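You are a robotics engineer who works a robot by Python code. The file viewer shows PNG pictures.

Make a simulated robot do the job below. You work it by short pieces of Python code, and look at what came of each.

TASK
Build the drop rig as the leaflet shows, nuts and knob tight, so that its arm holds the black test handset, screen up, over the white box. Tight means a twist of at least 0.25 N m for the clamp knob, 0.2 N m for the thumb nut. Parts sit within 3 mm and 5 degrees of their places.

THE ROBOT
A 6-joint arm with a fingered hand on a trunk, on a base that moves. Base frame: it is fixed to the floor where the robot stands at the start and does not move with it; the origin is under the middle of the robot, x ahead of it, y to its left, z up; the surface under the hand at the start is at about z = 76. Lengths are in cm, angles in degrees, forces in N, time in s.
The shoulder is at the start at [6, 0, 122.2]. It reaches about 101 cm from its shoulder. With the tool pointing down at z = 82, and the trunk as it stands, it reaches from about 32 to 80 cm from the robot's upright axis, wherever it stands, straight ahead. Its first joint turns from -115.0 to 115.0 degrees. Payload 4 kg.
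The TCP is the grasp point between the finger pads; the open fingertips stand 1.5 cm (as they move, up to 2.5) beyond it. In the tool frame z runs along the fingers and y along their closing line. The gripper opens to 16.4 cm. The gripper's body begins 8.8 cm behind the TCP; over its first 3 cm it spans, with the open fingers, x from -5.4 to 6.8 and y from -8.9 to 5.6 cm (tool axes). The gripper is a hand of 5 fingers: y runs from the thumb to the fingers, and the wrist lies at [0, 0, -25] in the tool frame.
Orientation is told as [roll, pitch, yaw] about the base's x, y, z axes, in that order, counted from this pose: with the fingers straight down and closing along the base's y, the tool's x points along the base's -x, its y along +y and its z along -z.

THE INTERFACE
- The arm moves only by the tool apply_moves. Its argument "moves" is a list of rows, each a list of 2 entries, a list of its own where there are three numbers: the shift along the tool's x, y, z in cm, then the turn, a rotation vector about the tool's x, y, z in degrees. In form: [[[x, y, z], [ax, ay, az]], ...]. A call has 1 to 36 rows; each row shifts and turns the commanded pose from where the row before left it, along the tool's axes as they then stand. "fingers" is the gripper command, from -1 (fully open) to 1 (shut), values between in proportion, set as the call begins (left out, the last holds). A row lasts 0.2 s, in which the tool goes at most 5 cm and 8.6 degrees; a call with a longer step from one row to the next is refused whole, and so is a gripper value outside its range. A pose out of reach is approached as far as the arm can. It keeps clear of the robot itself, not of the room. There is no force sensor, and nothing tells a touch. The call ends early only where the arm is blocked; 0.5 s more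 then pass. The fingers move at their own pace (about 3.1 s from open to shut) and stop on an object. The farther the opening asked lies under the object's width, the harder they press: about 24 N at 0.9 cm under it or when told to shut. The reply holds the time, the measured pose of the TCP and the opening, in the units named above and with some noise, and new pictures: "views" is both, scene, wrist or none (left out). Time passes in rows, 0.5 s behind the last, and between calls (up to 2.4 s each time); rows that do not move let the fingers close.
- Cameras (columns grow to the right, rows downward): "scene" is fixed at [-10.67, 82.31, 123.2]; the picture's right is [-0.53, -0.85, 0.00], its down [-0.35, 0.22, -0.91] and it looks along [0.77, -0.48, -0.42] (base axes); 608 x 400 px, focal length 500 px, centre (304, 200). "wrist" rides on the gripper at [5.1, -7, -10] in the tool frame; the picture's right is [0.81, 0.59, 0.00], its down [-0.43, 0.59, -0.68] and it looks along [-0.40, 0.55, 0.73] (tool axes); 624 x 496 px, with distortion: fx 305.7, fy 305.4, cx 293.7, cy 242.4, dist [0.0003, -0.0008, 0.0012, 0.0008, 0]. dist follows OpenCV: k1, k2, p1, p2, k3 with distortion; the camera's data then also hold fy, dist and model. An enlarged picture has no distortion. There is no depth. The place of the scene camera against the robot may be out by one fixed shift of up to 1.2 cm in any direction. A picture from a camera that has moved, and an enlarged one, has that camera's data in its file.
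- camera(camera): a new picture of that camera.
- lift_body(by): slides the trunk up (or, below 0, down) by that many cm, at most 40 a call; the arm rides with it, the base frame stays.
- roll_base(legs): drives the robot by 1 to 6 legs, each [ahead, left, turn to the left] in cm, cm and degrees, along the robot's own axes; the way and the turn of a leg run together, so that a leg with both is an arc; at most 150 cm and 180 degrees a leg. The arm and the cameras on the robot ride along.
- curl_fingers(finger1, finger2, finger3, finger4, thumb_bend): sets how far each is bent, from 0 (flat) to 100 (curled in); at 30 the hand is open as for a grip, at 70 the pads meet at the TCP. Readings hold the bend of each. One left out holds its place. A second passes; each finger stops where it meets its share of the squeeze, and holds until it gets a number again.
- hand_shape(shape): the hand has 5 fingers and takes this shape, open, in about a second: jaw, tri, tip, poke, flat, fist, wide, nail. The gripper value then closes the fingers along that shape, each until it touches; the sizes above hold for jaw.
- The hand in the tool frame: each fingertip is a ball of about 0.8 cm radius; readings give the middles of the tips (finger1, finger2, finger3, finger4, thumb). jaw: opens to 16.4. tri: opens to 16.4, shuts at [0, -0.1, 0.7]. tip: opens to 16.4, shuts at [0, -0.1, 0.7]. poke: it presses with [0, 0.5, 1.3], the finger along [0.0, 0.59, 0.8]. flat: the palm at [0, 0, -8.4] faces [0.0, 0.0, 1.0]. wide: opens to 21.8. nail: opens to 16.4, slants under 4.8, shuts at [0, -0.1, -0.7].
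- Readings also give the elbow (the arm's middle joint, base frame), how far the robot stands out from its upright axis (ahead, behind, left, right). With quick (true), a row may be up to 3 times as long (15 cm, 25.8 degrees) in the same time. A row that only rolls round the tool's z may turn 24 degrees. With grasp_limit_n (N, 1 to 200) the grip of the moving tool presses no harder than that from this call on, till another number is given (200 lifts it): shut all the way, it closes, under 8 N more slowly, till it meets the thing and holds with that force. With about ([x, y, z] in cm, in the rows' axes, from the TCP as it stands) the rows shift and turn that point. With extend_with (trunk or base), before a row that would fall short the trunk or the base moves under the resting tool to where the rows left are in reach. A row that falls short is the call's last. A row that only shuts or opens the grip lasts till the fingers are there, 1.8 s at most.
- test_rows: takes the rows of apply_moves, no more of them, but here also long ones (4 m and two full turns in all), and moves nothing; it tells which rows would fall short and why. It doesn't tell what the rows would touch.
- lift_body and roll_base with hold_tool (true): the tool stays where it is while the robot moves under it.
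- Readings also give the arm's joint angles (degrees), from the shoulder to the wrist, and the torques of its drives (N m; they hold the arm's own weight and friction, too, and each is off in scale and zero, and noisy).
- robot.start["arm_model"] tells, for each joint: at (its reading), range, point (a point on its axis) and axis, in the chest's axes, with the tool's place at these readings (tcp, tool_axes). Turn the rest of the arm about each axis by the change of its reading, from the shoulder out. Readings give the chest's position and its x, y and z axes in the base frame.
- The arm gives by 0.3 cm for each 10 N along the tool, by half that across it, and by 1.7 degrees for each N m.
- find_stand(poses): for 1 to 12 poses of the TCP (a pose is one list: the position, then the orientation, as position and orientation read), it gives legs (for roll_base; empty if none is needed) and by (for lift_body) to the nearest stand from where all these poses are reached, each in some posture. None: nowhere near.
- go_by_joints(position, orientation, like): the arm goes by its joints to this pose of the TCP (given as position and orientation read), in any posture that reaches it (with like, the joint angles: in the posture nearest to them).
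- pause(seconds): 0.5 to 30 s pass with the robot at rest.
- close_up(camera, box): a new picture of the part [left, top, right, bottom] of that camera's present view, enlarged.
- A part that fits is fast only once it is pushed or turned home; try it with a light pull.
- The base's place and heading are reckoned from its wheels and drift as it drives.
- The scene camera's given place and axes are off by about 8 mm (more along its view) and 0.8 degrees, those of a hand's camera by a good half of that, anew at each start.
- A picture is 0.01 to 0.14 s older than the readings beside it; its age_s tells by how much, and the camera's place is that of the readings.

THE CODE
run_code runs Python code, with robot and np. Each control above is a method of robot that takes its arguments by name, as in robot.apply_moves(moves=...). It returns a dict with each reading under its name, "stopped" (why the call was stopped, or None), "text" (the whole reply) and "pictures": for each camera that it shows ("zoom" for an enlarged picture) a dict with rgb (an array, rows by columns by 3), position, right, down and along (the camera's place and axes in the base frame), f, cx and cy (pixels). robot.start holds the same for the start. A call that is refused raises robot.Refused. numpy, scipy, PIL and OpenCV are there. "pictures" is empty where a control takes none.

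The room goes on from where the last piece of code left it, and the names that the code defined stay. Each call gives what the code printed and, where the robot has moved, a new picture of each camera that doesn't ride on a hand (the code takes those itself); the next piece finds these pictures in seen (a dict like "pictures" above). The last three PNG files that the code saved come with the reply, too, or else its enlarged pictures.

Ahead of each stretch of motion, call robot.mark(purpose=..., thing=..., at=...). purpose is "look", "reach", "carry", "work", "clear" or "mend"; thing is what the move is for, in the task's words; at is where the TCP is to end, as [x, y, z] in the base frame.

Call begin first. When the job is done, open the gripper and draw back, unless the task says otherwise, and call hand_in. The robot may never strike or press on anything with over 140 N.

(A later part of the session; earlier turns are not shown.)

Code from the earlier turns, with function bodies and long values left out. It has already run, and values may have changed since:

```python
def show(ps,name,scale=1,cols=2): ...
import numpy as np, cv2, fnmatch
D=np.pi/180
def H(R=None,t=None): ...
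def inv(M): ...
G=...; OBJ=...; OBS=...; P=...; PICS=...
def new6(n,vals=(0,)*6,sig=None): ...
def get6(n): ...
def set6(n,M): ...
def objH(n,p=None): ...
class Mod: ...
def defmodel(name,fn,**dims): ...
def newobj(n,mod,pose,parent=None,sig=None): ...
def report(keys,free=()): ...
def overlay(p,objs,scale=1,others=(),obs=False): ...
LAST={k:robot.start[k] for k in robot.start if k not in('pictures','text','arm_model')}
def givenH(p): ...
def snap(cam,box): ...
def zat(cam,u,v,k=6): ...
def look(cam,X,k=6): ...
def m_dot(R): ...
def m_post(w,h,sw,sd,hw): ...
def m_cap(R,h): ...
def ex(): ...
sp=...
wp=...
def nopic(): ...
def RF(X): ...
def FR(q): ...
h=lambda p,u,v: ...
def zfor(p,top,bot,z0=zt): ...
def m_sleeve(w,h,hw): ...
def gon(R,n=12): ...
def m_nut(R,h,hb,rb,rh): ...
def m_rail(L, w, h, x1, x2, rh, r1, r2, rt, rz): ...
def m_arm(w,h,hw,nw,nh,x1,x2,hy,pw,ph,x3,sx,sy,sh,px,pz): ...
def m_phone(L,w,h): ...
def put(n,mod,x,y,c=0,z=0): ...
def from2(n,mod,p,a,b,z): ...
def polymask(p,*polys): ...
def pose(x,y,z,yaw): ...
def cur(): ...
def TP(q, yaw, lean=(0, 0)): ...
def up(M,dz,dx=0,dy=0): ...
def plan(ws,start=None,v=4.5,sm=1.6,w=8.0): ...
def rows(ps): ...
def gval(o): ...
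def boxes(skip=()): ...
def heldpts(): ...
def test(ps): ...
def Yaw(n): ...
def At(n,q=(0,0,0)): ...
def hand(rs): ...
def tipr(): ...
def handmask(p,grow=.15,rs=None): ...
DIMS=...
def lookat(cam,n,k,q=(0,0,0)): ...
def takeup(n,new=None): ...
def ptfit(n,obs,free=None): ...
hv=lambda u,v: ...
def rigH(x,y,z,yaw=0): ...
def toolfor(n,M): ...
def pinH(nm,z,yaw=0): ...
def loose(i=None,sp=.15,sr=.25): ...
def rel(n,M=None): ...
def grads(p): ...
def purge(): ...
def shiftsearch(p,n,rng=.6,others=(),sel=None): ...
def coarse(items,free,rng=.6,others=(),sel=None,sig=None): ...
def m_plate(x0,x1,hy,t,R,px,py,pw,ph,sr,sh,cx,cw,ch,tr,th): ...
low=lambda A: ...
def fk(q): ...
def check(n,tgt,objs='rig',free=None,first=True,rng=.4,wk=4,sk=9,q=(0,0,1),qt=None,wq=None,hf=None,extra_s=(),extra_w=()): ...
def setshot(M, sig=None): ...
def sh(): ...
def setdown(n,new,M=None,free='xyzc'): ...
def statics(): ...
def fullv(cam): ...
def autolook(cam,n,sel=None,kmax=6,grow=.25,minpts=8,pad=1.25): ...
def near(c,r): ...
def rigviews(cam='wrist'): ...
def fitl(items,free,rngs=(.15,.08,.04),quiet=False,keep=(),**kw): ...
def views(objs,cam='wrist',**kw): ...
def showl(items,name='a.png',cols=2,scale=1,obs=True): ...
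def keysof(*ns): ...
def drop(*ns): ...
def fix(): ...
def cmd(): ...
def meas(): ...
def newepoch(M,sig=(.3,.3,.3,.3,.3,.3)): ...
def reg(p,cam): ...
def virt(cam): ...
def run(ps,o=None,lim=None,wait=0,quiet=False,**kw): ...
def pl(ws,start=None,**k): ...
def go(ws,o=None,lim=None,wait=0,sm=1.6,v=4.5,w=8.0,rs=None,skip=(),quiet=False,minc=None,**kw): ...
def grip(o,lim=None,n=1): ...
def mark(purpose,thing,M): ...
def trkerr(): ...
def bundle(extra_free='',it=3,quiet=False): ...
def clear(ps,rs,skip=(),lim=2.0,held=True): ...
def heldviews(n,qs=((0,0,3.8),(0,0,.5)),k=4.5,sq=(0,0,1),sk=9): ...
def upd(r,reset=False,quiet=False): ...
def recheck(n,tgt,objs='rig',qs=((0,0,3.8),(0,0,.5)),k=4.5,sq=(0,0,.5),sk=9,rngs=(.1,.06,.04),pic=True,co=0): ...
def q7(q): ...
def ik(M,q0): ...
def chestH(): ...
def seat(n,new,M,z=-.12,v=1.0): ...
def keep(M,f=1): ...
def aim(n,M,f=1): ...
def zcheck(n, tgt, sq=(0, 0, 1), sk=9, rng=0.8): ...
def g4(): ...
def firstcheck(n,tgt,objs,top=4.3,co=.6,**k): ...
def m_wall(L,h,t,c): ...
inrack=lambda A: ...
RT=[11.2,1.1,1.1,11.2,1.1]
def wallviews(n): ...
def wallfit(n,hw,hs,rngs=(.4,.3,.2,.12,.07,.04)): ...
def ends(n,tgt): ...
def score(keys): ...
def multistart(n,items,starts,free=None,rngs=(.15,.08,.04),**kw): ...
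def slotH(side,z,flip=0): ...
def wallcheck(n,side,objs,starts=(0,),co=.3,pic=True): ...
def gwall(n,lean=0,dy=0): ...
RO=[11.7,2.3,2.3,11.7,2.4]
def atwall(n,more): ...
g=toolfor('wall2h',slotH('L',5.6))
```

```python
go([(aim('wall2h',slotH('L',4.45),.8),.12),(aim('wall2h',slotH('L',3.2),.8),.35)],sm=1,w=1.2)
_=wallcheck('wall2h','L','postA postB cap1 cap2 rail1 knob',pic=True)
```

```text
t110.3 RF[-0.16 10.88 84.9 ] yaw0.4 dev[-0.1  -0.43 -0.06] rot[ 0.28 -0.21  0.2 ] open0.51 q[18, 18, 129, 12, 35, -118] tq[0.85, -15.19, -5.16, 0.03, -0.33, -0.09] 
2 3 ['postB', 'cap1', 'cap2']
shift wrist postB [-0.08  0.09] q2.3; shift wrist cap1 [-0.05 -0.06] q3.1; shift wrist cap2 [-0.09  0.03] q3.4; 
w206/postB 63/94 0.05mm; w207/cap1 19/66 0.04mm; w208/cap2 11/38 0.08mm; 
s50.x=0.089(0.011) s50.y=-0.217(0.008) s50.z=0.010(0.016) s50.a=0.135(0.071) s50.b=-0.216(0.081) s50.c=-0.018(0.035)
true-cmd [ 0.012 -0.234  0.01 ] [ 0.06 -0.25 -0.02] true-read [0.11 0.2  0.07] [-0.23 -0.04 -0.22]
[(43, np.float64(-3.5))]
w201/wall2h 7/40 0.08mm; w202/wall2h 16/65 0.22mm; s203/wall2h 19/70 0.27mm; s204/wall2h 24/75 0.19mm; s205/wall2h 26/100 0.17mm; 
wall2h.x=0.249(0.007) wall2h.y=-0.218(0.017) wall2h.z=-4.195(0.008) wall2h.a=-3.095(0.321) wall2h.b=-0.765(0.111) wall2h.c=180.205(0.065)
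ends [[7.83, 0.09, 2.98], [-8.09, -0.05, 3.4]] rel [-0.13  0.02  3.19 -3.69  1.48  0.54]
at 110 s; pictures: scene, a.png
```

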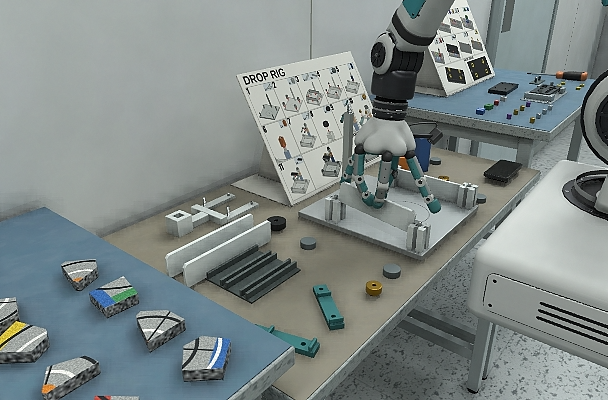

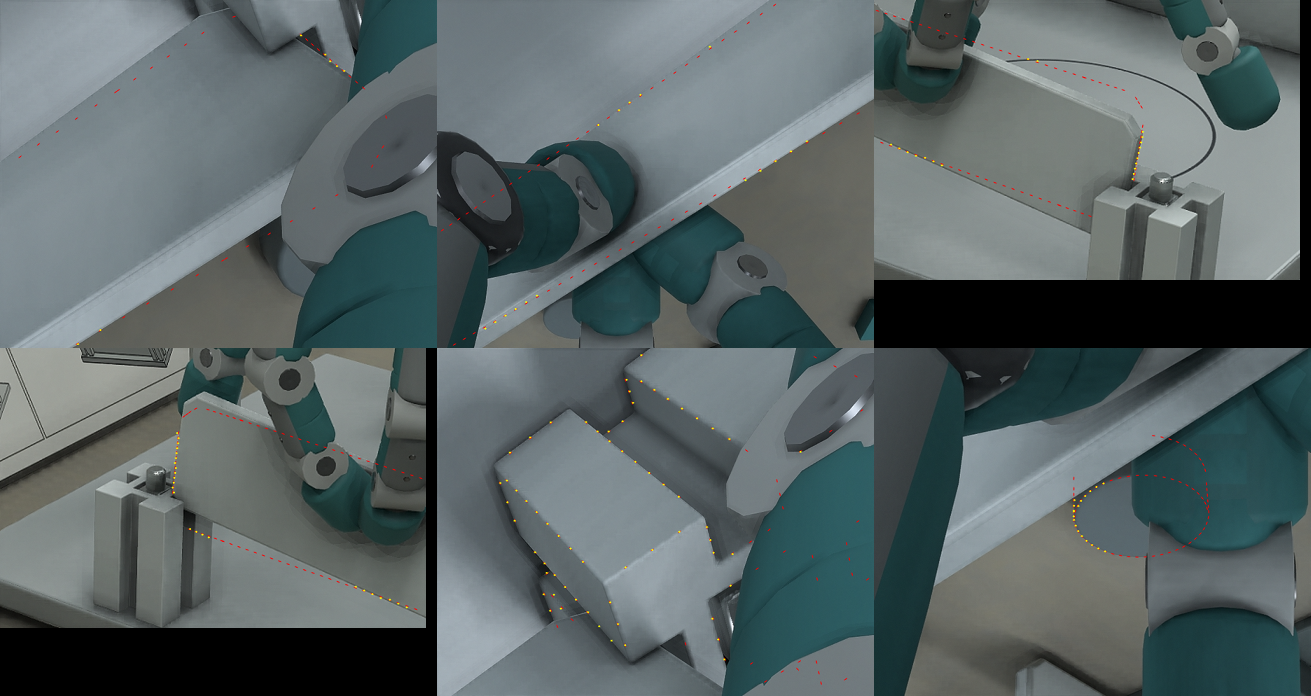

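```python
hw,hs,it=_
new6('wall2h',[0.06,-0.25,-4.17,-6.5,.5,179.65],sig=(.5,.5,.5,3,8,3))
multistart('wall2h',hw+hs,[np.array([.05*b,0,0,0,-b,0]) for b in (3,4.5,6,7.5)],rngs=(.3,.15,.08,.04),thr=1.0)
ends('wall2h',slotH('L',0))
a=lookat('scene','postA',22,(0,0,4.2)); b=lookat('scene','postB',22,(0,0,4.2))
i2=[(lookat('scene','postA',10,(0,0,2.2)),'postA')]; old=get6('postA'); 
show([overlay(a,'wall2h postA'),overlay(b,'wall2h postB')],'a.png')
```

```text
[(212, np.float64(-6.0)), (211, np.float64(-6.0)), (211, np.float64(-6.0)), (211, np.float64(-6.0))]
w201/wall2h 31/39 0.07mm; w202/wall2h 28/61 0.05mm; s203/wall2h 55/68 0.10mm; s204/wall2h 44/78 0.04mm; s205/wall2h 79/98 0.08mm; 
wall2h.x=0.401(0.005) wall2h.y=-0.214(0.006) wall2h.z=-4.154(0.003) wall2h.a=-6.010(0.100) wall2h.b=-5.638(0.042) wall2h.c=179.949(0.042)
ends [[7.63, 0.01, 2.35], [-8.2, 0.03, 4.11]] rel [-0.28  0.02  3.23 -0.78  6.36 -0.03]
at 110 s; pictures: a.png
```

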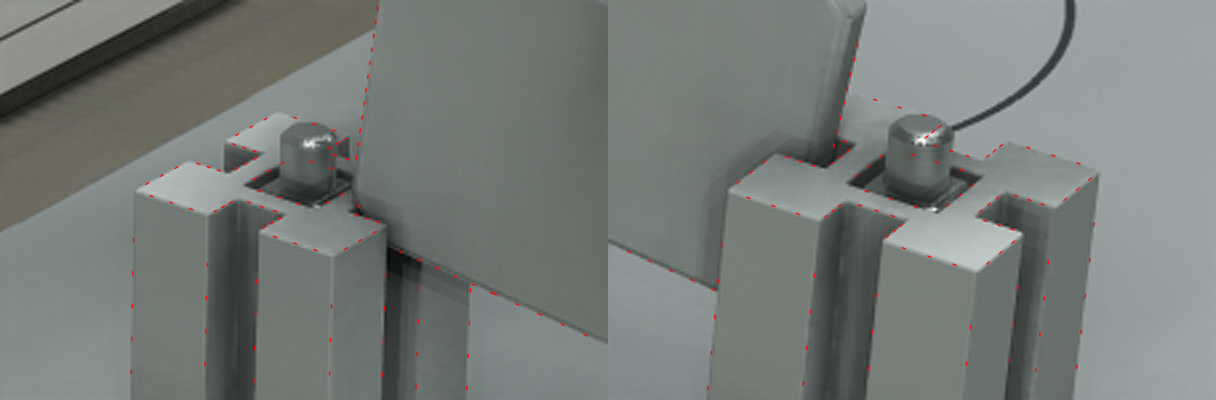

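```python
mark('mend','second short wall',aim('wall2h',slotH('L',3.2)))
go([(aim('wall2h',slotH('L',4.1)@H(None,[.06,0,0])),.35),(aim('wall2h',slotH('L',3.3)@H(None,[.06,0,0])),.25)],sm=1,w=2.0,rs=RT,skip=('postA','postB'))
def wallcheck(n,side,objs,starts=(0,),co=.3,pic=True,pitch=(0,)):
    drop(n); hw,hs=wallviews(n); it=views(objs); print(len(hw),len(hs),[n_ for p,n_ in it])
    coarse(it,sh()+':xyz',co,others=statics()); k=fitl(it,sh()); trkerr()
    v0=get6(n); new6(n,v0,sig=(.5,.5,.5,4,6,3))
    multistart(n,hw+hs,[np.array([-.05*b,0,0,a,b,0]) for a in starts for b in pitch],rngs=(.3,.15,.08,.04),thr=1.0)
    ends(n,slotH(side,0))
    if pic: showl((hw+hs[:2]+it)[:6],cols=3,scale=.6)
    else: nopic()
    purge(); return hw,hs,it
_=wallcheck('wall2h','L','postA postB cap1 cap2 rail1 knob',pitch=(0,-3,3))
```

```text
rows 8 clear {'held:rig': (0.53, 0.0, 77)}
t112.1 RF[-0.04 10.95 84.99] yaw0.4 dev[ 0.13 -0.21 -0.06] rot[0.02 0.02 0.21] open0.51 q[16, 21, 124, 6, 42, -110] tq[0.58, -17.12, -4.91, -0.08, 0.17, -0.09] 
2 3 ['postB', 'cap1', 'cap2']
shift wrist postB [ 0.08 -0.12] q2.4; shift wrist cap1 [0.03 0.03] q3.0; shift wrist cap2 [ 0.03 -0.08] q1.6; 
w217/postB 83/113 0.13mm; w218/cap1 30/72 0.04mm; w219/cap2 14/39 0.05mm; 
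s51.x=0.172(0.012) s51.y=-0.139(0.006) s51.z=-0.041(0.014) s51.a=0.007(0.052) s51.b=0.078(0.059) s51.c=-0.023(0.036)
true-cmd [ 0.116 -0.189 -0.041] [ 0.03  0.07 -0.02] true-read [-0.01  0.02  0.02] [ 0.01  0.05 -0.23]
[(82, np.float64(-2.9)), (75, np.float64(-2.0)), (108, np.float64(-9.6))]
w212/wall2h 24/40 0.06mm; w213/wall2h 19/71 0.06mm; s214/wall2h 51/70 0.19mm; s215/wall2h 40/73 0.24mm; s216/wall2h 69/109 0.20mm; 
wall2h.x=0.089(0.005) wall2h.y=-0.363(0.009) wall2h.z=-4.310(0.004) wall2h.a=-9.875(0.142) wall2h.b=-0.428(0.050) wall2h.c=179.260(0.051)
ends [[8.23, 0.03, 3.87], [-7.62, 0.15, 2.35]] rel [ 0.31  0.09  3.11  3.91 -5.49 -0.22]
at 112 s; pictures: scene, a.png
```

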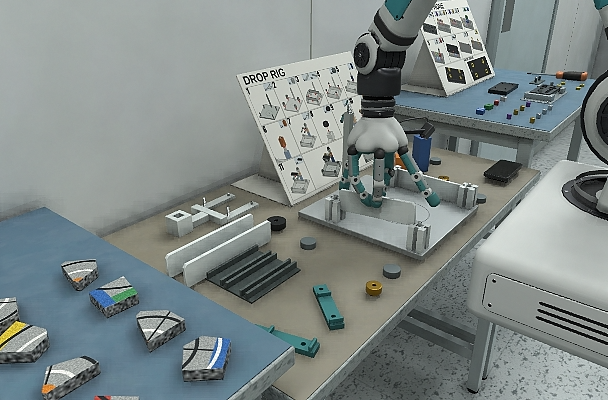

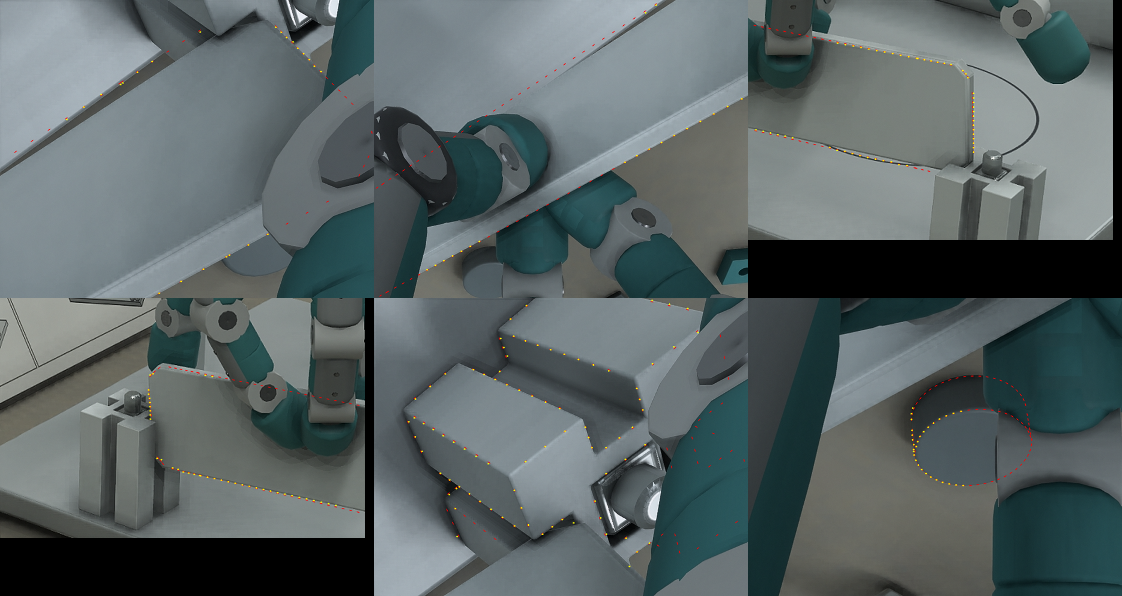

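```python
hw,hs,it=_
new6('wall2h',[0.06,-0.25,-4.17,-6.5,.5,179.65],sig=(.5,.5,.5,3,8,3))
multistart('wall2h',hw+hs,[np.array([-.05*b,0,0,0,b,0]) for b in (0,1,2)],rngs=(.15,.08,.04),thr=1.0)
ends('wall2h',slotH('L',0))
i2=[(lookat('scene',n,10,(0,0,2.2)),n) for n in ('postA','postB')]; old=[get6(n) for n in ('postA','postB')]
for n in ('postA','postB'):
    newobj(n+'t','post',get6(n),'rig'); OBJ[n]['ghost']=True
fitl([(p,n+'t') for p,n in i2],'postAt:xc postBt:xc',rngs=(.1,.05)); drop('postAt','postBt')
for n in ('postA','postB'): OBJ.pop(n+'t'); OBJ[n].pop('ghost')
print(old)
a=lookat('scene','postA',22,(0,0,4.2)); b=lookat('scene','postB',22,(0,0,4.2))
show([overlay(a,'wall2h postA'),overlay(b,'wall2h postB')],'a.png')
```

```text
[(209, np.float64(-5.2)), (209, np.float64(-5.2)), (210, np.float64(-5.2))]
w212/wall2h 31/42 0.03mm; w213/wall2h 30/73 0.02mm; s214/wall2h 57/71 0.06mm; s215/wall2h 41/72 0.03mm; s216/wall2h 70/109 0.06mm; 
wall2h.x=0.075(0.004) wall2h.y=-0.166(0.005) wall2h.z=-4.188(0.003) wall2h.a=-5.207(0.101) wall2h.b=0.120(0.040) wall2h.c=179.720(0.044)
ends [[8.23, -0.08, 4.1], [-7.61, -0.1, 2.41]] rel [ 0.31 -0.09  3.25 -0.77 -6.07  0.02]
s220/postAt 96/96 0.10mm; s221/postBt 126/132 0.16mm; 
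postAt.x=8.953(0.006) postAt.c=-1.192(0.258) postBt.x=-8.941(0.004) postBt.c=1.018(0.194)
[array([ 8.954, 10.942,  0.   ,  0.   ,  0.   , -0.242]), array([-8.914, 10.936,  0.009,  0.   ,  0.   ,  0.228])]
at 112 s; pictures: a.png
```

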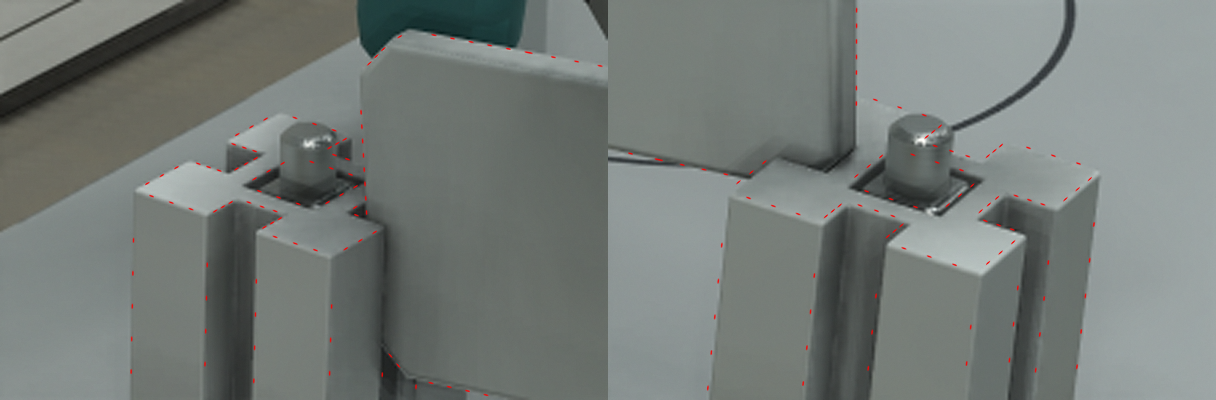

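```python
P['wall2h.a']=-6.0;P['wall2h.y']=-.22;P['wall2h.b']=.4
go([(aim('wall2h',slotH('L',4.15),.8),.3),(aim('wall2h',slotH('L',3.9),.8),.12)],sm=1,w=1.8)
_=wallcheck('wall2h','L','postA postB cap1 cap2 rail1 knob',pitch=(0,-2,2))
```

```text
t113.9 RF[-0.18 10.88 85.66] yaw0.3 dev[ 0.06 -0.25  0.07] rot[0.13 0.16 0.19] open0.51 q[18, 17, 129, 10, 36, -115] tq[0.3, -15.66, -5.12, -0.13, -0.06, 0.02] 
2 3 ['postB', 'cap1', 'cap2']
shift wrist postB [-0.01  0.  ] q2.7; shift wrist cap1 [-0.06  0.02] q3.3; shift wrist cap2 [-0.07 -0.01] q3.0; 
w229/postB 67/112 0.14mm; w230/cap1 14/55 0.03mm; w231/cap2 8/27 0.07mm; 
s52.x=0.161(0.014) s52.y=-0.119(0.008) s52.z=-0.059(0.018) s52.a=0.045(0.065) s52.b=0.212(0.082) s52.c=0.091(0.041)
true-cmd [ 0.113 -0.165 -0.059] [0.11 0.19 0.09] true-read [ 0.05  0.08 -0.13] [-0.01  0.03 -0.1 ]
[(216, np.float64(-5.1)), (186, np.float64(-5.3)), (215, np.float64(-5.1))]
w224/wall2h 31/43 0.05mm; w225/wall2h 32/64 0.02mm; s226/wall2h 58/72 0.08mm; s227/wall2h 44/76 0.04mm; s228/wall2h 76/104 0.08mm; 
wall2h.x=0.095(0.004) wall2h.y=-0.174(0.005) wall2h.z=-4.182(0.003) wall2h.a=-5.149(0.096) wall2h.b=-0.192(0.042) wall2h.c=179.303(0.041)
ends [[7.93, -0.08, 3.83], [-7.99, 0.01, 3.96]] rel [-0.03 -0.04  3.89 -0.94  0.46 -0.34]
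at 114 s; pictures: scene, a.png
```

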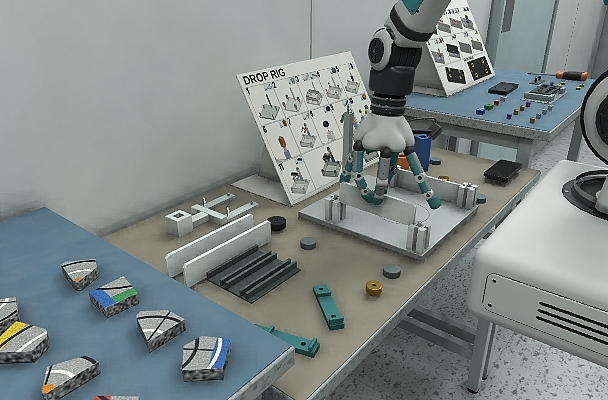

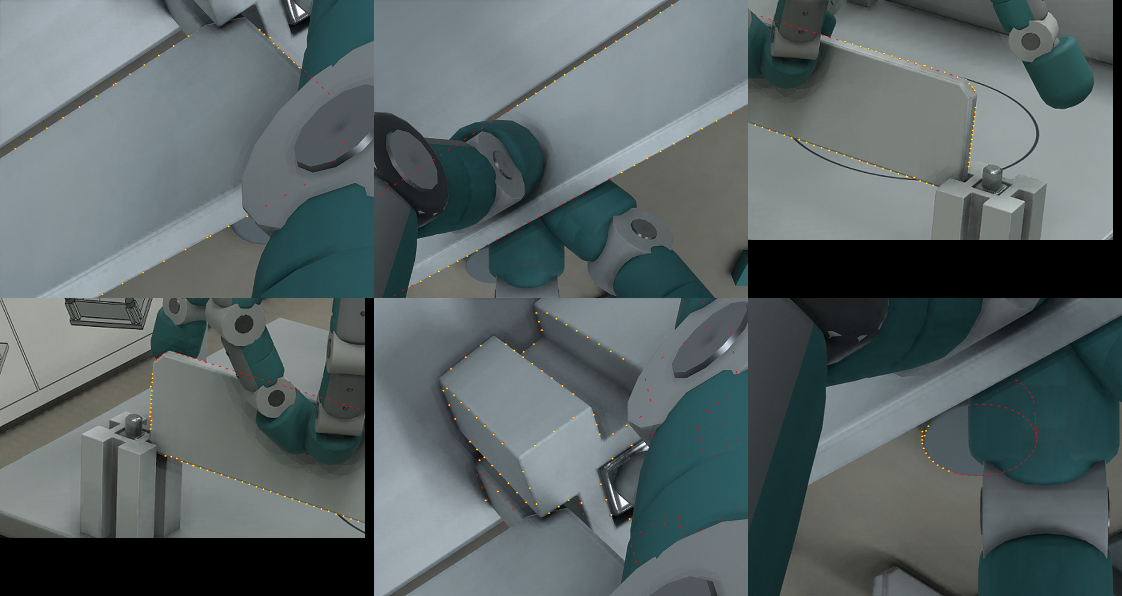

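```python
mark('carry','second short wall',aim('wall2h',slotH('L',0)))
go([(up(cmd(),-1.1,-.04),.3)],sm=1)
_=wallcheck('wall2h','L','postA postB cap1 cap2 rail1 knob',pitch=(0,-3,3),pic=False)
r_=rel('wall2h',slotH('L',0))
if abs(r_[4])<1.5:
    d=up(cmd(),-r_[2]-.15); go([(up(d,.7),.8),(d,.45)],sm=1)
    OBJ['wall2h']['ghost']=True; OBJ['wallL']=dict(model='ws',parent='rig',free=''); new6('wallL'); set6('wallL',inv(objH('rig'))@slotH('L',0))
    s=lookat('scene','wallL',5,(0,0,2)); s['mask']=handmask(s,.3)
    fitl([(s,'wallL')],'wallL:zb',rngs=(.25,.12,.06)); show([overlay(s,'wallL',1,statics(),True)],'a.png')
```

```text
t115.2 RF[-0.22 10.88 84.56] yaw0.3 dev[-0.   -0.36  0.01] rot[0.13 0.16 0.19] open0.51 q[18, 19, 129, 10, 35, -116] tq[1.08, -15.39, -5.4, -0.08, -0.12, -0.09] 
2 3 ['postB', 'cap1', 'cap2']
shift wrist postB [-0.01  0.12] q2.1; shift wrist cap1 [0.06 0.02] q2.7; shift wrist cap2 [-0.05  0.03] q3.2; 
w237/postB 62/95 0.10mm; w238/cap1 23/73 0.04mm; w239/cap2 15/48 0.12mm; 
s53.x=0.180(0.010) s53.y=-0.217(0.008) s53.z=0.037(0.017) s53.a=-0.047(0.073) s53.b=0.258(0.070) s53.c=0.118(0.039)
true-cmd [ 0.098 -0.264  0.037] [0.04 0.26 0.12] true-read [0.1  0.1  0.02] [-0.08  0.1  -0.08]
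[(196, np.float64(-5.0)), (114, np.float64(-5.5)), (196, np.float64(-5.0))]
w232/wall2h 23/39 0.04mm; w233/wall2h 29/64 0.03mm; s234/wall2h 54/69 0.08mm; s235/wall2h 41/73 0.03mm; s236/wall2h 71/97 0.06mm; 
wall2h.x=0.065(0.006) wall2h.y=-0.149(0.006) wall2h.z=-4.198(0.003) wall2h.a=-4.955(0.102) wall2h.b=-0.231(0.043) wall2h.c=179.327(0.047)
ends [[8.02, -0.0, 2.82], [-7.9, 0.08, 2.93]] rel [ 0.06  0.04  2.88 -1.06  0.42 -0.29]
t116.7 RF[-0.22 10.87 81.53] yaw0.3 dev[ 0.04 -0.34  0.21] rot[-0.27 -0.05  0.09] open0.51 q[18, 23, 129, 11, 30, -117] tq[0.8, -15.97, -4.4, -0.14, -0.11, -0.01] 
s240/wallL 51/87 0.06mm; 
wallL.z=0.071(0.007) wallL.b=-0.305(0.103)
at 117 s; pictures: scene, z.png, a.png
```

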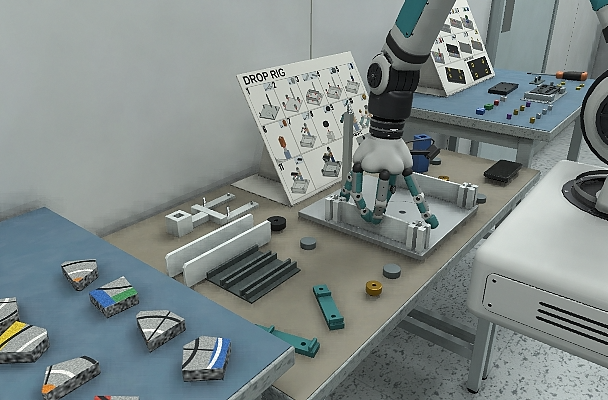

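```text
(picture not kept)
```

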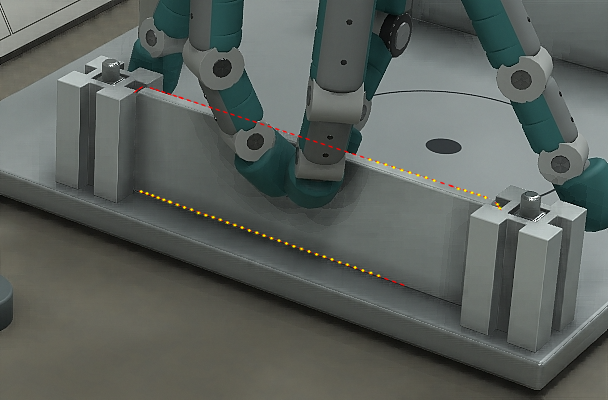

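```python
drop('wallL','wall2h'); P['wallL.z']=0;P['wallL.b']=0
for k in [k for k in OBS if k[1]=='postB' and PICS[k[0]]['shot']>=50]: OBS.pop(k)
mark('clear','second short wall',up(cmd(),5)); grip(2.9,n=1)
g=gwall('wall3',3)
mark('reach','long wall',g)
go([(up(cmd(),5.5),3),TP([2,20,88],-40),up(g,6.5,-1),(up(g,4),1.0)],o=3.1,rs=RO,minc=.2)
it=views('wallL','scene'); fitl(it,'wallL:zb',rngs=(.15,.08,.04)); drop('wallL'); P['wallL.z']=0;P['wallL.b']=0
atwall('wall3 wall4','knob cap1')
```

```text
t118.4 RF[-0.22 10.87 81.53] yaw0.3 dev[ 0.11 -0.36  0.02] rot[-0.17  0.06 -0.01] open2.81 q[18, 23, 129, 11, 30, -117] tq[0.54, -16.32, -4.39, -0.11, 0.02, -0.04] 
rows 18 clear {'postB': (1.57, 0.0, 6), 'postA': (1.37, 0.0, 27), 'wallL': (0.54, 0.7, 13)}
t122.3 RF[14.7  33.74 84.59] yaw-90.0 dev[ 0.11 -0.28 -0.18] rot[-0.3   0.2   0.09] open3.05 q[-14, 34, 102, -1, 41, 16] tq[0.92, -21.67, -6.2, -0.09, -0.26, -0.08] 
s241/wallL 51/51 0.02mm; 
wallL.z=0.014(0.006) wallL.b=-0.101(0.074)
['wall3', 'wall4', 'cap1']
shift wrist cap1 [0.21 0.27] q2.2; 
w244/cap1 81/81 0.09mm; 
s56.x=-0.162(0.054) s56.y=-0.058(0.032) s56.z=-0.082(0.056) s56.a=-0.221(0.160) s56.b=-0.000(0.164) s56.c=-0.037(0.193)
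w242/wall3 62/68 0.02mm; w243/wall4 72/101 0.05mm; 
s56.x=-0.149(0.008) s56.y=-0.103(0.015) s56.z=-0.132(0.010) s56.a=-0.219(0.066) s56.b=0.095(0.068) s56.c=0.034(0.031)
true-cmd [-0.175 -0.048 -0.132] [-0.17  0.16  0.03] true-read [-0.28  0.23  0.05] [ 0.13 -0.04 -0.06]
at 122 s; pictures: scene, a.png
```

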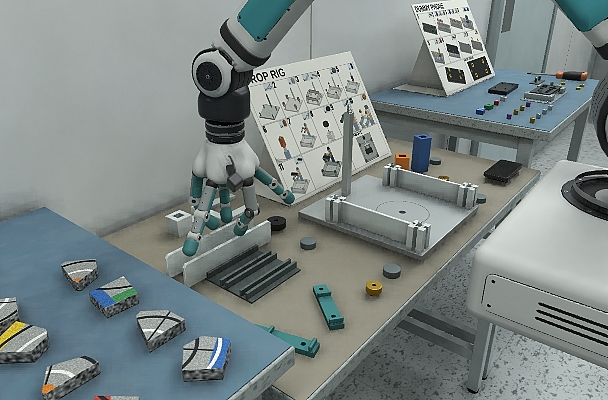

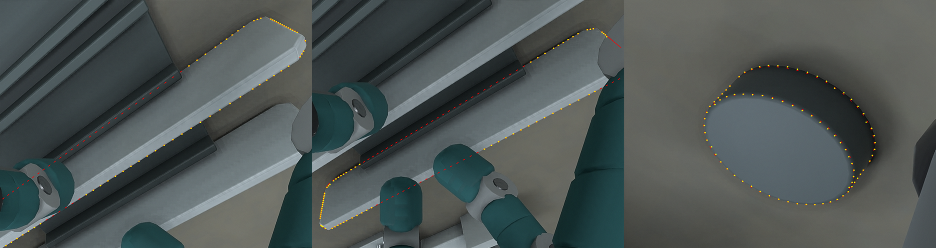

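```python
g=keep(gwall('wall3',3),.8)
go([(g,1.5)],sm=1.2,rs=RO); grip(0,lim=24,n=2); print(LAST['bend'])
takeup('wall3'); P['wall3h.a']=-4; P['wall3h.y']=-.12; print(get6('wall3h'))
g=toolfor('wall3h',slotH('F',5.4))
mark('carry','long wall',g)
go([(up(cmd(),2.5),2),(up(cmd(),8.5),3.5),up(g,2,1,14),(up(g,.9),1.2),(g,.6)],rs=RT,minc=-.3,skip=('rack',))
_=wallcheck('wall3h','F','postA postB postC postD dot cap2',starts=(0,2,-2),co=.6)
```

```text
rows 4 clear {'rack': (1.54, 4.0, 34), 'wall3': (0.77, 3.0, 20), 'wall4': (0.18, 4.0, 19)}
t123.4 RF[14.84 33.78 80.72] yaw-90.0 dev[-0.05 -0.28 -0.16] rot[-0.34  0.13  0.22] open3.05 q[-14, 39, 101, -1, 37, 16] tq[0.57, -22.77, -5.47, -0.15, -0.22, -0.01] 
t125.2 RF[14.84 33.78 80.72] yaw-90.0 dev[-0.1  -0.3  -0.21] rot[-0.14  0.03  0.32] open0.35 q[-14, 39, 102, -1, 36, 16] tq[1.1, -23.07, -6.71, -0.26, -0.66, -0.01] 
[14.0, 69.0, 69.0, 14.0, 70.0]
[ -0.011  -0.12   -4.248  -4.      0.032 179.993]
rows 25 clear {'wall4': (0.93, 0.0, 19), 'held:table': (0.69, 0.0, 24), 'held:rig': (1.12, 25.0, 26), 'held:postB': (1.39, 25.0, 90), 'held:postC': (1.12, 25.0, 24), 'held:wallR': (1.94, 25.0, 75), 'held:wallL': (1.95, 25.0, 25)}
t131.4 RF[-9.09  0.02 87.17] yaw-90.0 dev[ 0.19 -0.23 -0.14] rot[0.03 0.2  0.3 ] open0.32 q[36, 8, 139, 4, 30, -39] tq[0.19, -12.25, -5.62, -0.14, 0.01, 0.0] 
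2 3 ['postB', 'postD', 'dot']
shift wrist postB [-0.25  0.22] q2.2; shift wrist postD [-0.21  0.17] q3.2; shift wrist dot [-0.19  0.16] q4.7; 
w250/postB 28/54 0.13mm; w251/postD 10/117 0.04mm; w252/dot 10/27 0.06mm; 
s59.x=-0.064(0.018) s59.y=0.167(0.034) s59.z=-0.057(0.034) s59.a=0.026(0.161) s59.b=0.152(0.123) s59.c=0.143(0.055)
true-cmd [-0.006  0.178 -0.058] [0.07 0.14 0.14] true-read [-0.19  0.41  0.09] [ 0.04 -0.06 -0.15]
[(163, np.float64(-3.6)), (163, np.float64(-3.6)), (163, np.float64(-3.6))]
w245/wall3h 11/16 0.04mm; w246/wall3h 31/56 0.11mm; s247/wall3h 55/90 0.02mm; s248/wall3h 20/73 0.05mm; s249/wall3h 54/122 0.03mm; 
wall3h.x=-0.024(0.054) wall3h.y=0.042(0.015) wall3h.z=-4.235(0.026) wall3h.a=-3.637(0.122) wall3h.b=-0.504(0.063) wall3h.c=180.217(0.043)
ends [[10.16, -0.08, 5.29], [-9.77, -0.21, 5.45]] rel [ 0.2  -0.15  5.37 -0.23  0.46  0.35]
at 131 s; pictures: scene, a.png
```

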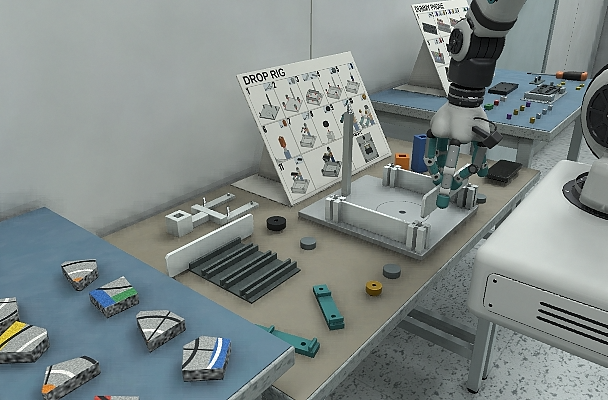

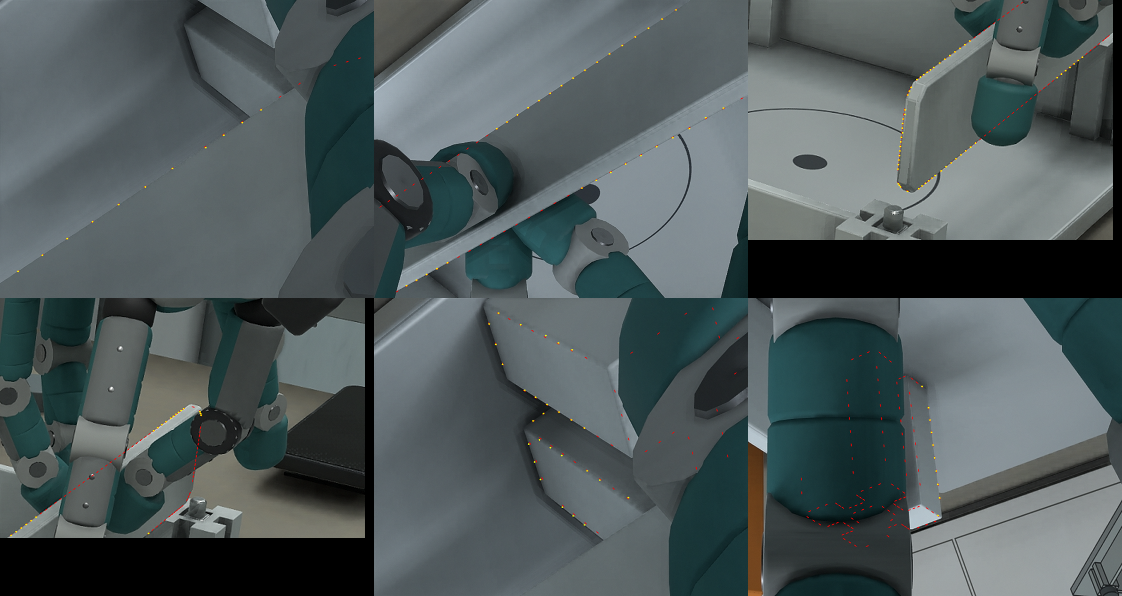

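```python
s_=open('vis.py').read(); i0=s_.index('def search('); i1=s_.index('def resid(')
new=s_[i0:i1].replace("    pk=np.zeros_like(g,bool)","""    if OBJ[n].get('ridge'):
        from scipy.ndimage import gaussian_filter1d
        y=pr.mean(-1); sg=max(.035/np.median(sc),1)/ds; g=gaussian_filter1d(y,sg*3,axis=1,mode='nearest')-gaussian_filter1d(y,sg,axis=1,mode='nearest'); g=np.maximum(g,0)/3
    pk=np.zeros_like(g,bool)""").replace("Rm=int(np.ceil(Rr.max()))+2","Rm=int(np.ceil(Rr.max()))+(20 if OBJ[n].get('ridge') else 2)")
exec(new)
def m_circ(R):
    m=Mod(); a=np.arange(120)*np.pi/60; N=np.stack([np.cos(a),np.sin(a),0*a],1)
    m.add(N*R,np.stack([-np.sin(a),np.cos(a),0*a],1),0,[0,0,1],[0,0,1],0,1); return m
defmodel('circ',m_circ,R=4.95); newobj('circ','circ',[0]*6,'rig'); OBJ['circ'].update(ridge=True,free='',ghost=True)
fitl([(wp[3],'circ'),(sp[6],'circ')],'circ_R',rngs=(.4,.2,.08))
DIMS+=' circ_R wl_L ws_L wall_h wall_t'
hw,hs,it=_
i3=views('circ rig wallL wallR'); print([n for p,n in i3])
i3=[x for x in i3 if x[1]!='dot']
fitl(it+i3,sh(),rngs=(.1,.06,.04)); trkerr()
fitl(hw+hs,'wall3h',rngs=(.06,.03),thr=1.0); ends('wall3h',slotH('F',0))
showl(i3[:4],cols=4,scale=.5)
```

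```text
w18/circ 107/107 0.07mm; s13/circ 77/77 0.08mm; 
circ_R=5.302(0.002)
['circ', 'wallR']
w250/postB 27/56 0.11mm; w251/postD 10/117 0.07mm; w252/dot 9/22 0.10mm; w253/circ 28/34 0.02mm; w254/wallR 23/58 0.05mm; 
s59.x=-0.059(0.015) s59.y=0.177(0.025) s59.z=-0.106(0.023) s59.a=0.009(0.085) s59.b=0.095(0.099) s59.c=0.112(0.050)
true-cmd [ 0.002  0.186 -0.106] [0.04 0.09 0.11] true-read [-0.18  0.42  0.04] [ 0.01 -0.11 -0.18]
w245/wall3h 10/16 0.05mm; w246/wall3h 31/55 0.08mm; s247/wall3h 56/90 0.03mm; s248/wall3h 20/73 0.10mm; s249/wall3h 54/122 0.04mm; 
wall3h.x=-0.146(0.055) wall3h.y=-0.005(0.016) wall3h.z=-4.130(0.027) wall3h.a=-3.517(0.121) wall3h.b=-0.408(0.065) wall3h.c=180.293(0.044)
ends [[10.29, -0.03, 5.35], [-9.64, -0.17, 5.49]] rel [ 0.32 -0.1   5.42 -0.4   0.4   0.4 ]
at 131 s; pictures: a.png
```

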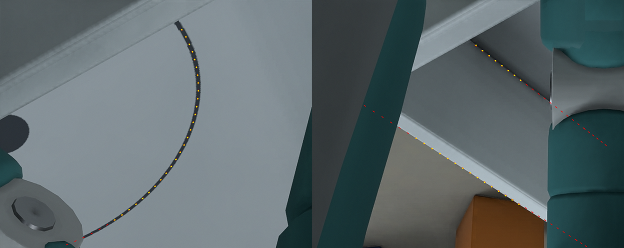

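```python
new6('wall3h',[-.06,0.02,-4.2,-3.6,-.45,180.25],sig=(.07,.5,.5,4,6,3)); fitl(hw+hs,'wall3h',rngs=(.06,.03),thr=1.0,quiet=True)
go([(aim('wall3h',slotH('F',5.1),.6),.3),(aim('wall3h',slotH('F',4.6),.6),.25)],sm=1,w=1.5)
def curl(**k):
    r=robot.curl_fingers(**k); upd(r); print(LAST['bend'],LAST['fingertips']); return r
curl(finger1=45,finger2=70,finger3=70,thumb_bend=70)
_=wallcheck('wall3h','F','postB postD postA circ wallR wallL')
```

```text
t132.6 RF[-9.18 -0.22 86.37] yaw-90.3 dev[-0.02 -0.13 -0.15] rot[-0.11  0.24 -0.07] open0.33 q[36, 9, 138, 5, 30, -39] tq[0.32, -12.57, -5.36, -0.08, -0.22, -0.06] 
t133.9 RF[-9.18 -0.22 86.37] yaw-90.3 dev[ 0.05 -0.26 -0.07] rot[-0.11  0.14 -0.07] open5.40 q[36, 10, 138, 5, 30, -39] tq[0.69, -12.68, -5.04, -0.13, -0.08, -0.06] 
[39.0, 66.0, 66.0, 26.0, 69.0] [[6.76, -2.24, 0.92], [0.72, 1.12, 0.89], [-0.75, 1.12, 0.92], [-9.0, -2.94, 0.39], [0.06, -0.65, 0.49]]
2 3 ['postB', 'postD', 'postA', 'circ', 'wallR', 'wallL']
shift wrist postB [ 0.03 -0.01] q3.1; shift wrist postD [ 0.06 -0.02] q3.1; shift wrist postA [0.1  0.02] q1.9; shift wrist circ [0.02 0.04] q4.2; shift wrist wallR [0.29 0.17] q4.5; shift wrist wallL [-0.3 -0.2] q0.1; 
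w260/postB 39/76 0.17mm; w261/postD 25/115 0.24mm; w262/postA 18/101 0.16mm; w263/circ 8/61 0.07mm; w264/wallR 24/58 0.08mm; 
s61.x=-0.080(0.006) s61.y=0.187(0.012) s61.z=-0.126(0.012) s61.a=-0.098(0.029) s61.b=0.052(0.052) s61.c=-0.041(0.030)
true-cmd [-0.014  0.203 -0.126] [-0.08  0.08 -0.04] true-read [-0.07  0.46 -0.05] [ 0.03 -0.05  0.03]
[(69, np.float64(0.9))]
w255/wall3h 5/25 0.17mm; w256/wall3h 8/56 0.23mm; s257/wall3h 23/88 0.03mm; s258/wall3h 18/75 0.03mm; s259/wall3h 35/131 0.03mm; 
wall3h.x=-0.248(0.009) wall3h.y=0.197(0.027) wall3h.z=-3.999(0.018) wall3h.a=0.649(0.452) wall3h.b=1.104(0.103) wall3h.c=180.478(0.076)
ends [[10.18, -0.13, 4.98], [-9.74, -0.2, 4.5]] rel [ 0.22 -0.17  4.74 -4.21 -1.41  0.13]
at 134 s; pictures: scene, a.png
```

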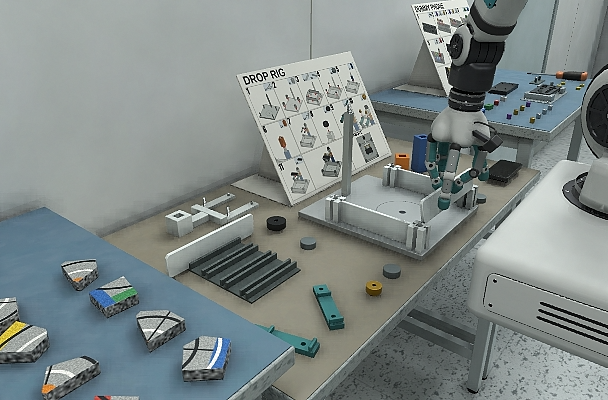

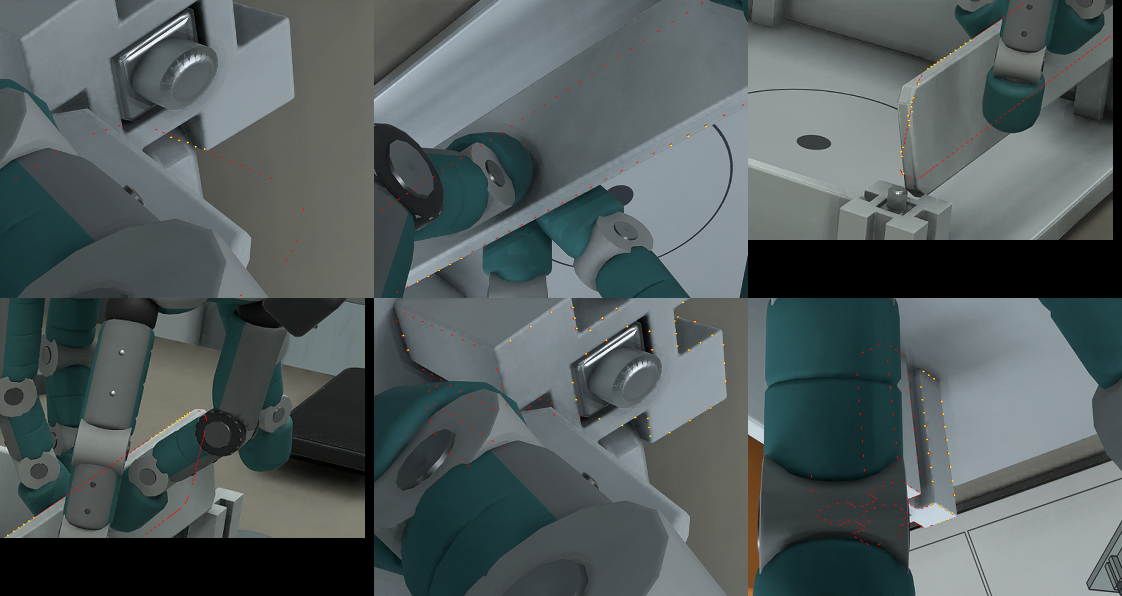

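```python
for k in [k for k in OBS if PICS[k[0]]['shot']==G['shot'] and k[1]!='wall3h']: OBS.pop(k)
base=np.array([-.06,0.02,-4.2,-3.6,-.45,180.25]); new6('wall3h',base+[0,-.6,0,-12,0,0],sig=(.5,1,.5,15,6,3))
hw,hs=wallviews('wall3h')
new6('wall3h',base,sig=(.5,1,.5,15,6,3))
multistart('wall3h',hw+hs,[np.array([0,-3.3*np.sin(a*D),dz,-a,0,0]) for a in (8,12,16,20,24) for dz in (0,-.2)],rngs=(.3,.15,.08,.04),thr=1.0)
ends('wall3h',slotH('F',0))
w=reg(robot.camera(camera='wrist')['pictures']['wrist'],'wrist')
a=lookat('scene','postB',14,(0,-1,5.5)); b=lookat('scene','postC',14,(0,2,6))
show([overlay(w,'wall3h postB'),overlay(hw[0][0],'wall3h postB'),overlay(a,'wall3h postB'),overlay(b,'wall3h postC')],'a.png')
```

```text
[(144, np.float64(-14.9)), (145, np.float64(-6.4)), (146, np.float64(-14.8)), (141, np.float64(-6.3)), (154, np.float64(-14.8)), (61, np.float64(-14.4)), (145, np.float64(-14.8)), (94, np.float64(-17.4)), (56, np.float64(-24.8)), (65, np.float64(-20.2))]
w266/wall3h 8/24 0.09mm; w267/wall3h 15/57 0.29mm; s268/wall3h 60/85 0.08mm; s269/wall3h 31/73 0.12mm; s270/wall3h 68/109 0.08mm; 
wall3h.x=-0.150(0.005) wall3h.y=-0.676(0.008) wall3h.z=-4.113(0.010) wall3h.a=-14.778(0.128) wall3h.b=0.268(0.050) wall3h.c=179.598(0.050)
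ends [[10.09, 0.56, 4.66], [-9.83, 0.84, 4.48]] rel [ 0.13  0.7   4.57 11.22 -0.67 -0.73]
at 134 s; pictures: a.png
```

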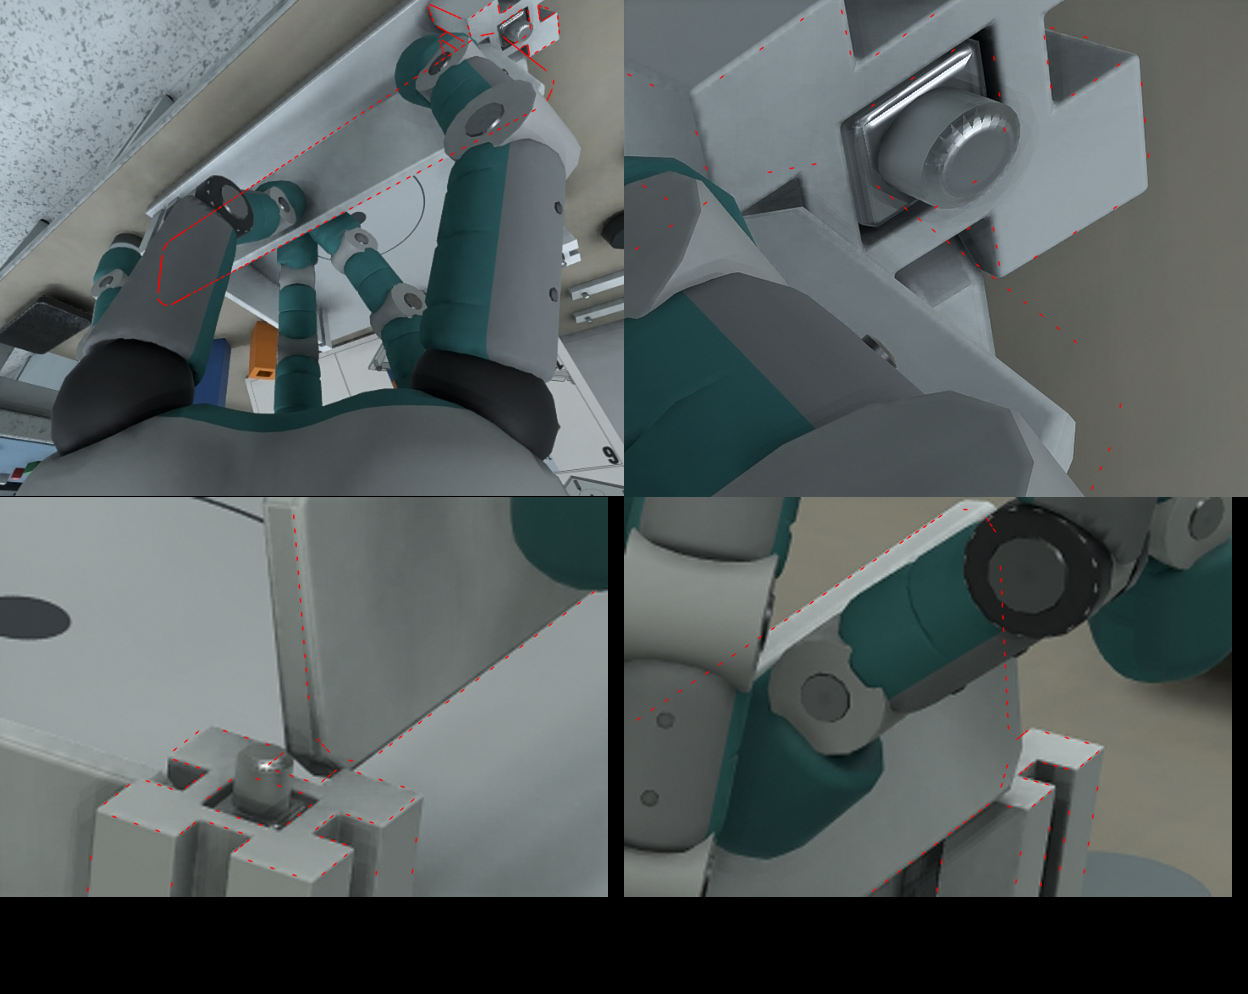

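```python
L_=P['wl_L']/2;h_=P['wall_h'];c_=.5;q=hw[0][0]
ptfit('wall3h',[(q,(L_-.03,.1,c_),(803-624,208)),(q,(L_-c_,.15,0),(746-624,217)),(q,(L_,-.18,h_-c_),(1074-624,421)),(q,(L_-c_,-.18,h_),(1070-624,470)),
 (a,(L_-.1,-.25,c_),(287,752-497)),(a,(L_-c_,.15,0),(340,772-497)),(b,(-L_+.1,.25,c_),(1022-624,762-497)),(b,(-L_+c_,.2,0),(1005-624,790-497))])
for p_ in (a,b): p_['mask']=handmask(p_,.3)
new6('wall3h',get6('wall3h'),sig=(.5,1,.5,15,6,3))
fitl(hw+hs+[(a,'wall3h'),(b,'wall3h')],'wall3h',rngs=(.12,.08,.04),thr=1.0); ends('wall3h',slotH('F',0))
show([overlay(w,'wall3h postB'),overlay(hw[0][0],'wall3h postB'),overlay(a,'wall3h postB'),overlay(b,'wall3h postC')],'a.png')
```

```text
ptfit [ -0.073  -0.568  -4.26   -8.865  -1.04  178.074] 20.257770244533845
w266/wall3h 6/22 0.14mm; w267/wall3h 26/57 0.02mm; s268/wall3h 54/79 0.05mm; s269/wall3h 19/71 0.07mm; s270/wall3h 63/103 0.05mm; s272/wall3h 22/31 0.06mm; s273/wall3h 12/61 0.02mm; 
wall3h.x=-0.102(0.007) wall3h.y=-0.549(0.012) wall3h.z=-4.230(0.017) wall3h.a=-6.422(0.098) wall3h.b=-2.084(0.096) wall3h.c=177.501(0.078)
ends [[10.03, 0.06, 4.14], [-9.87, 1.07, 4.79]] rel [ 0.08  0.57  4.46  2.88  1.73 -2.93]
at 134 s; pictures: a.png
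```

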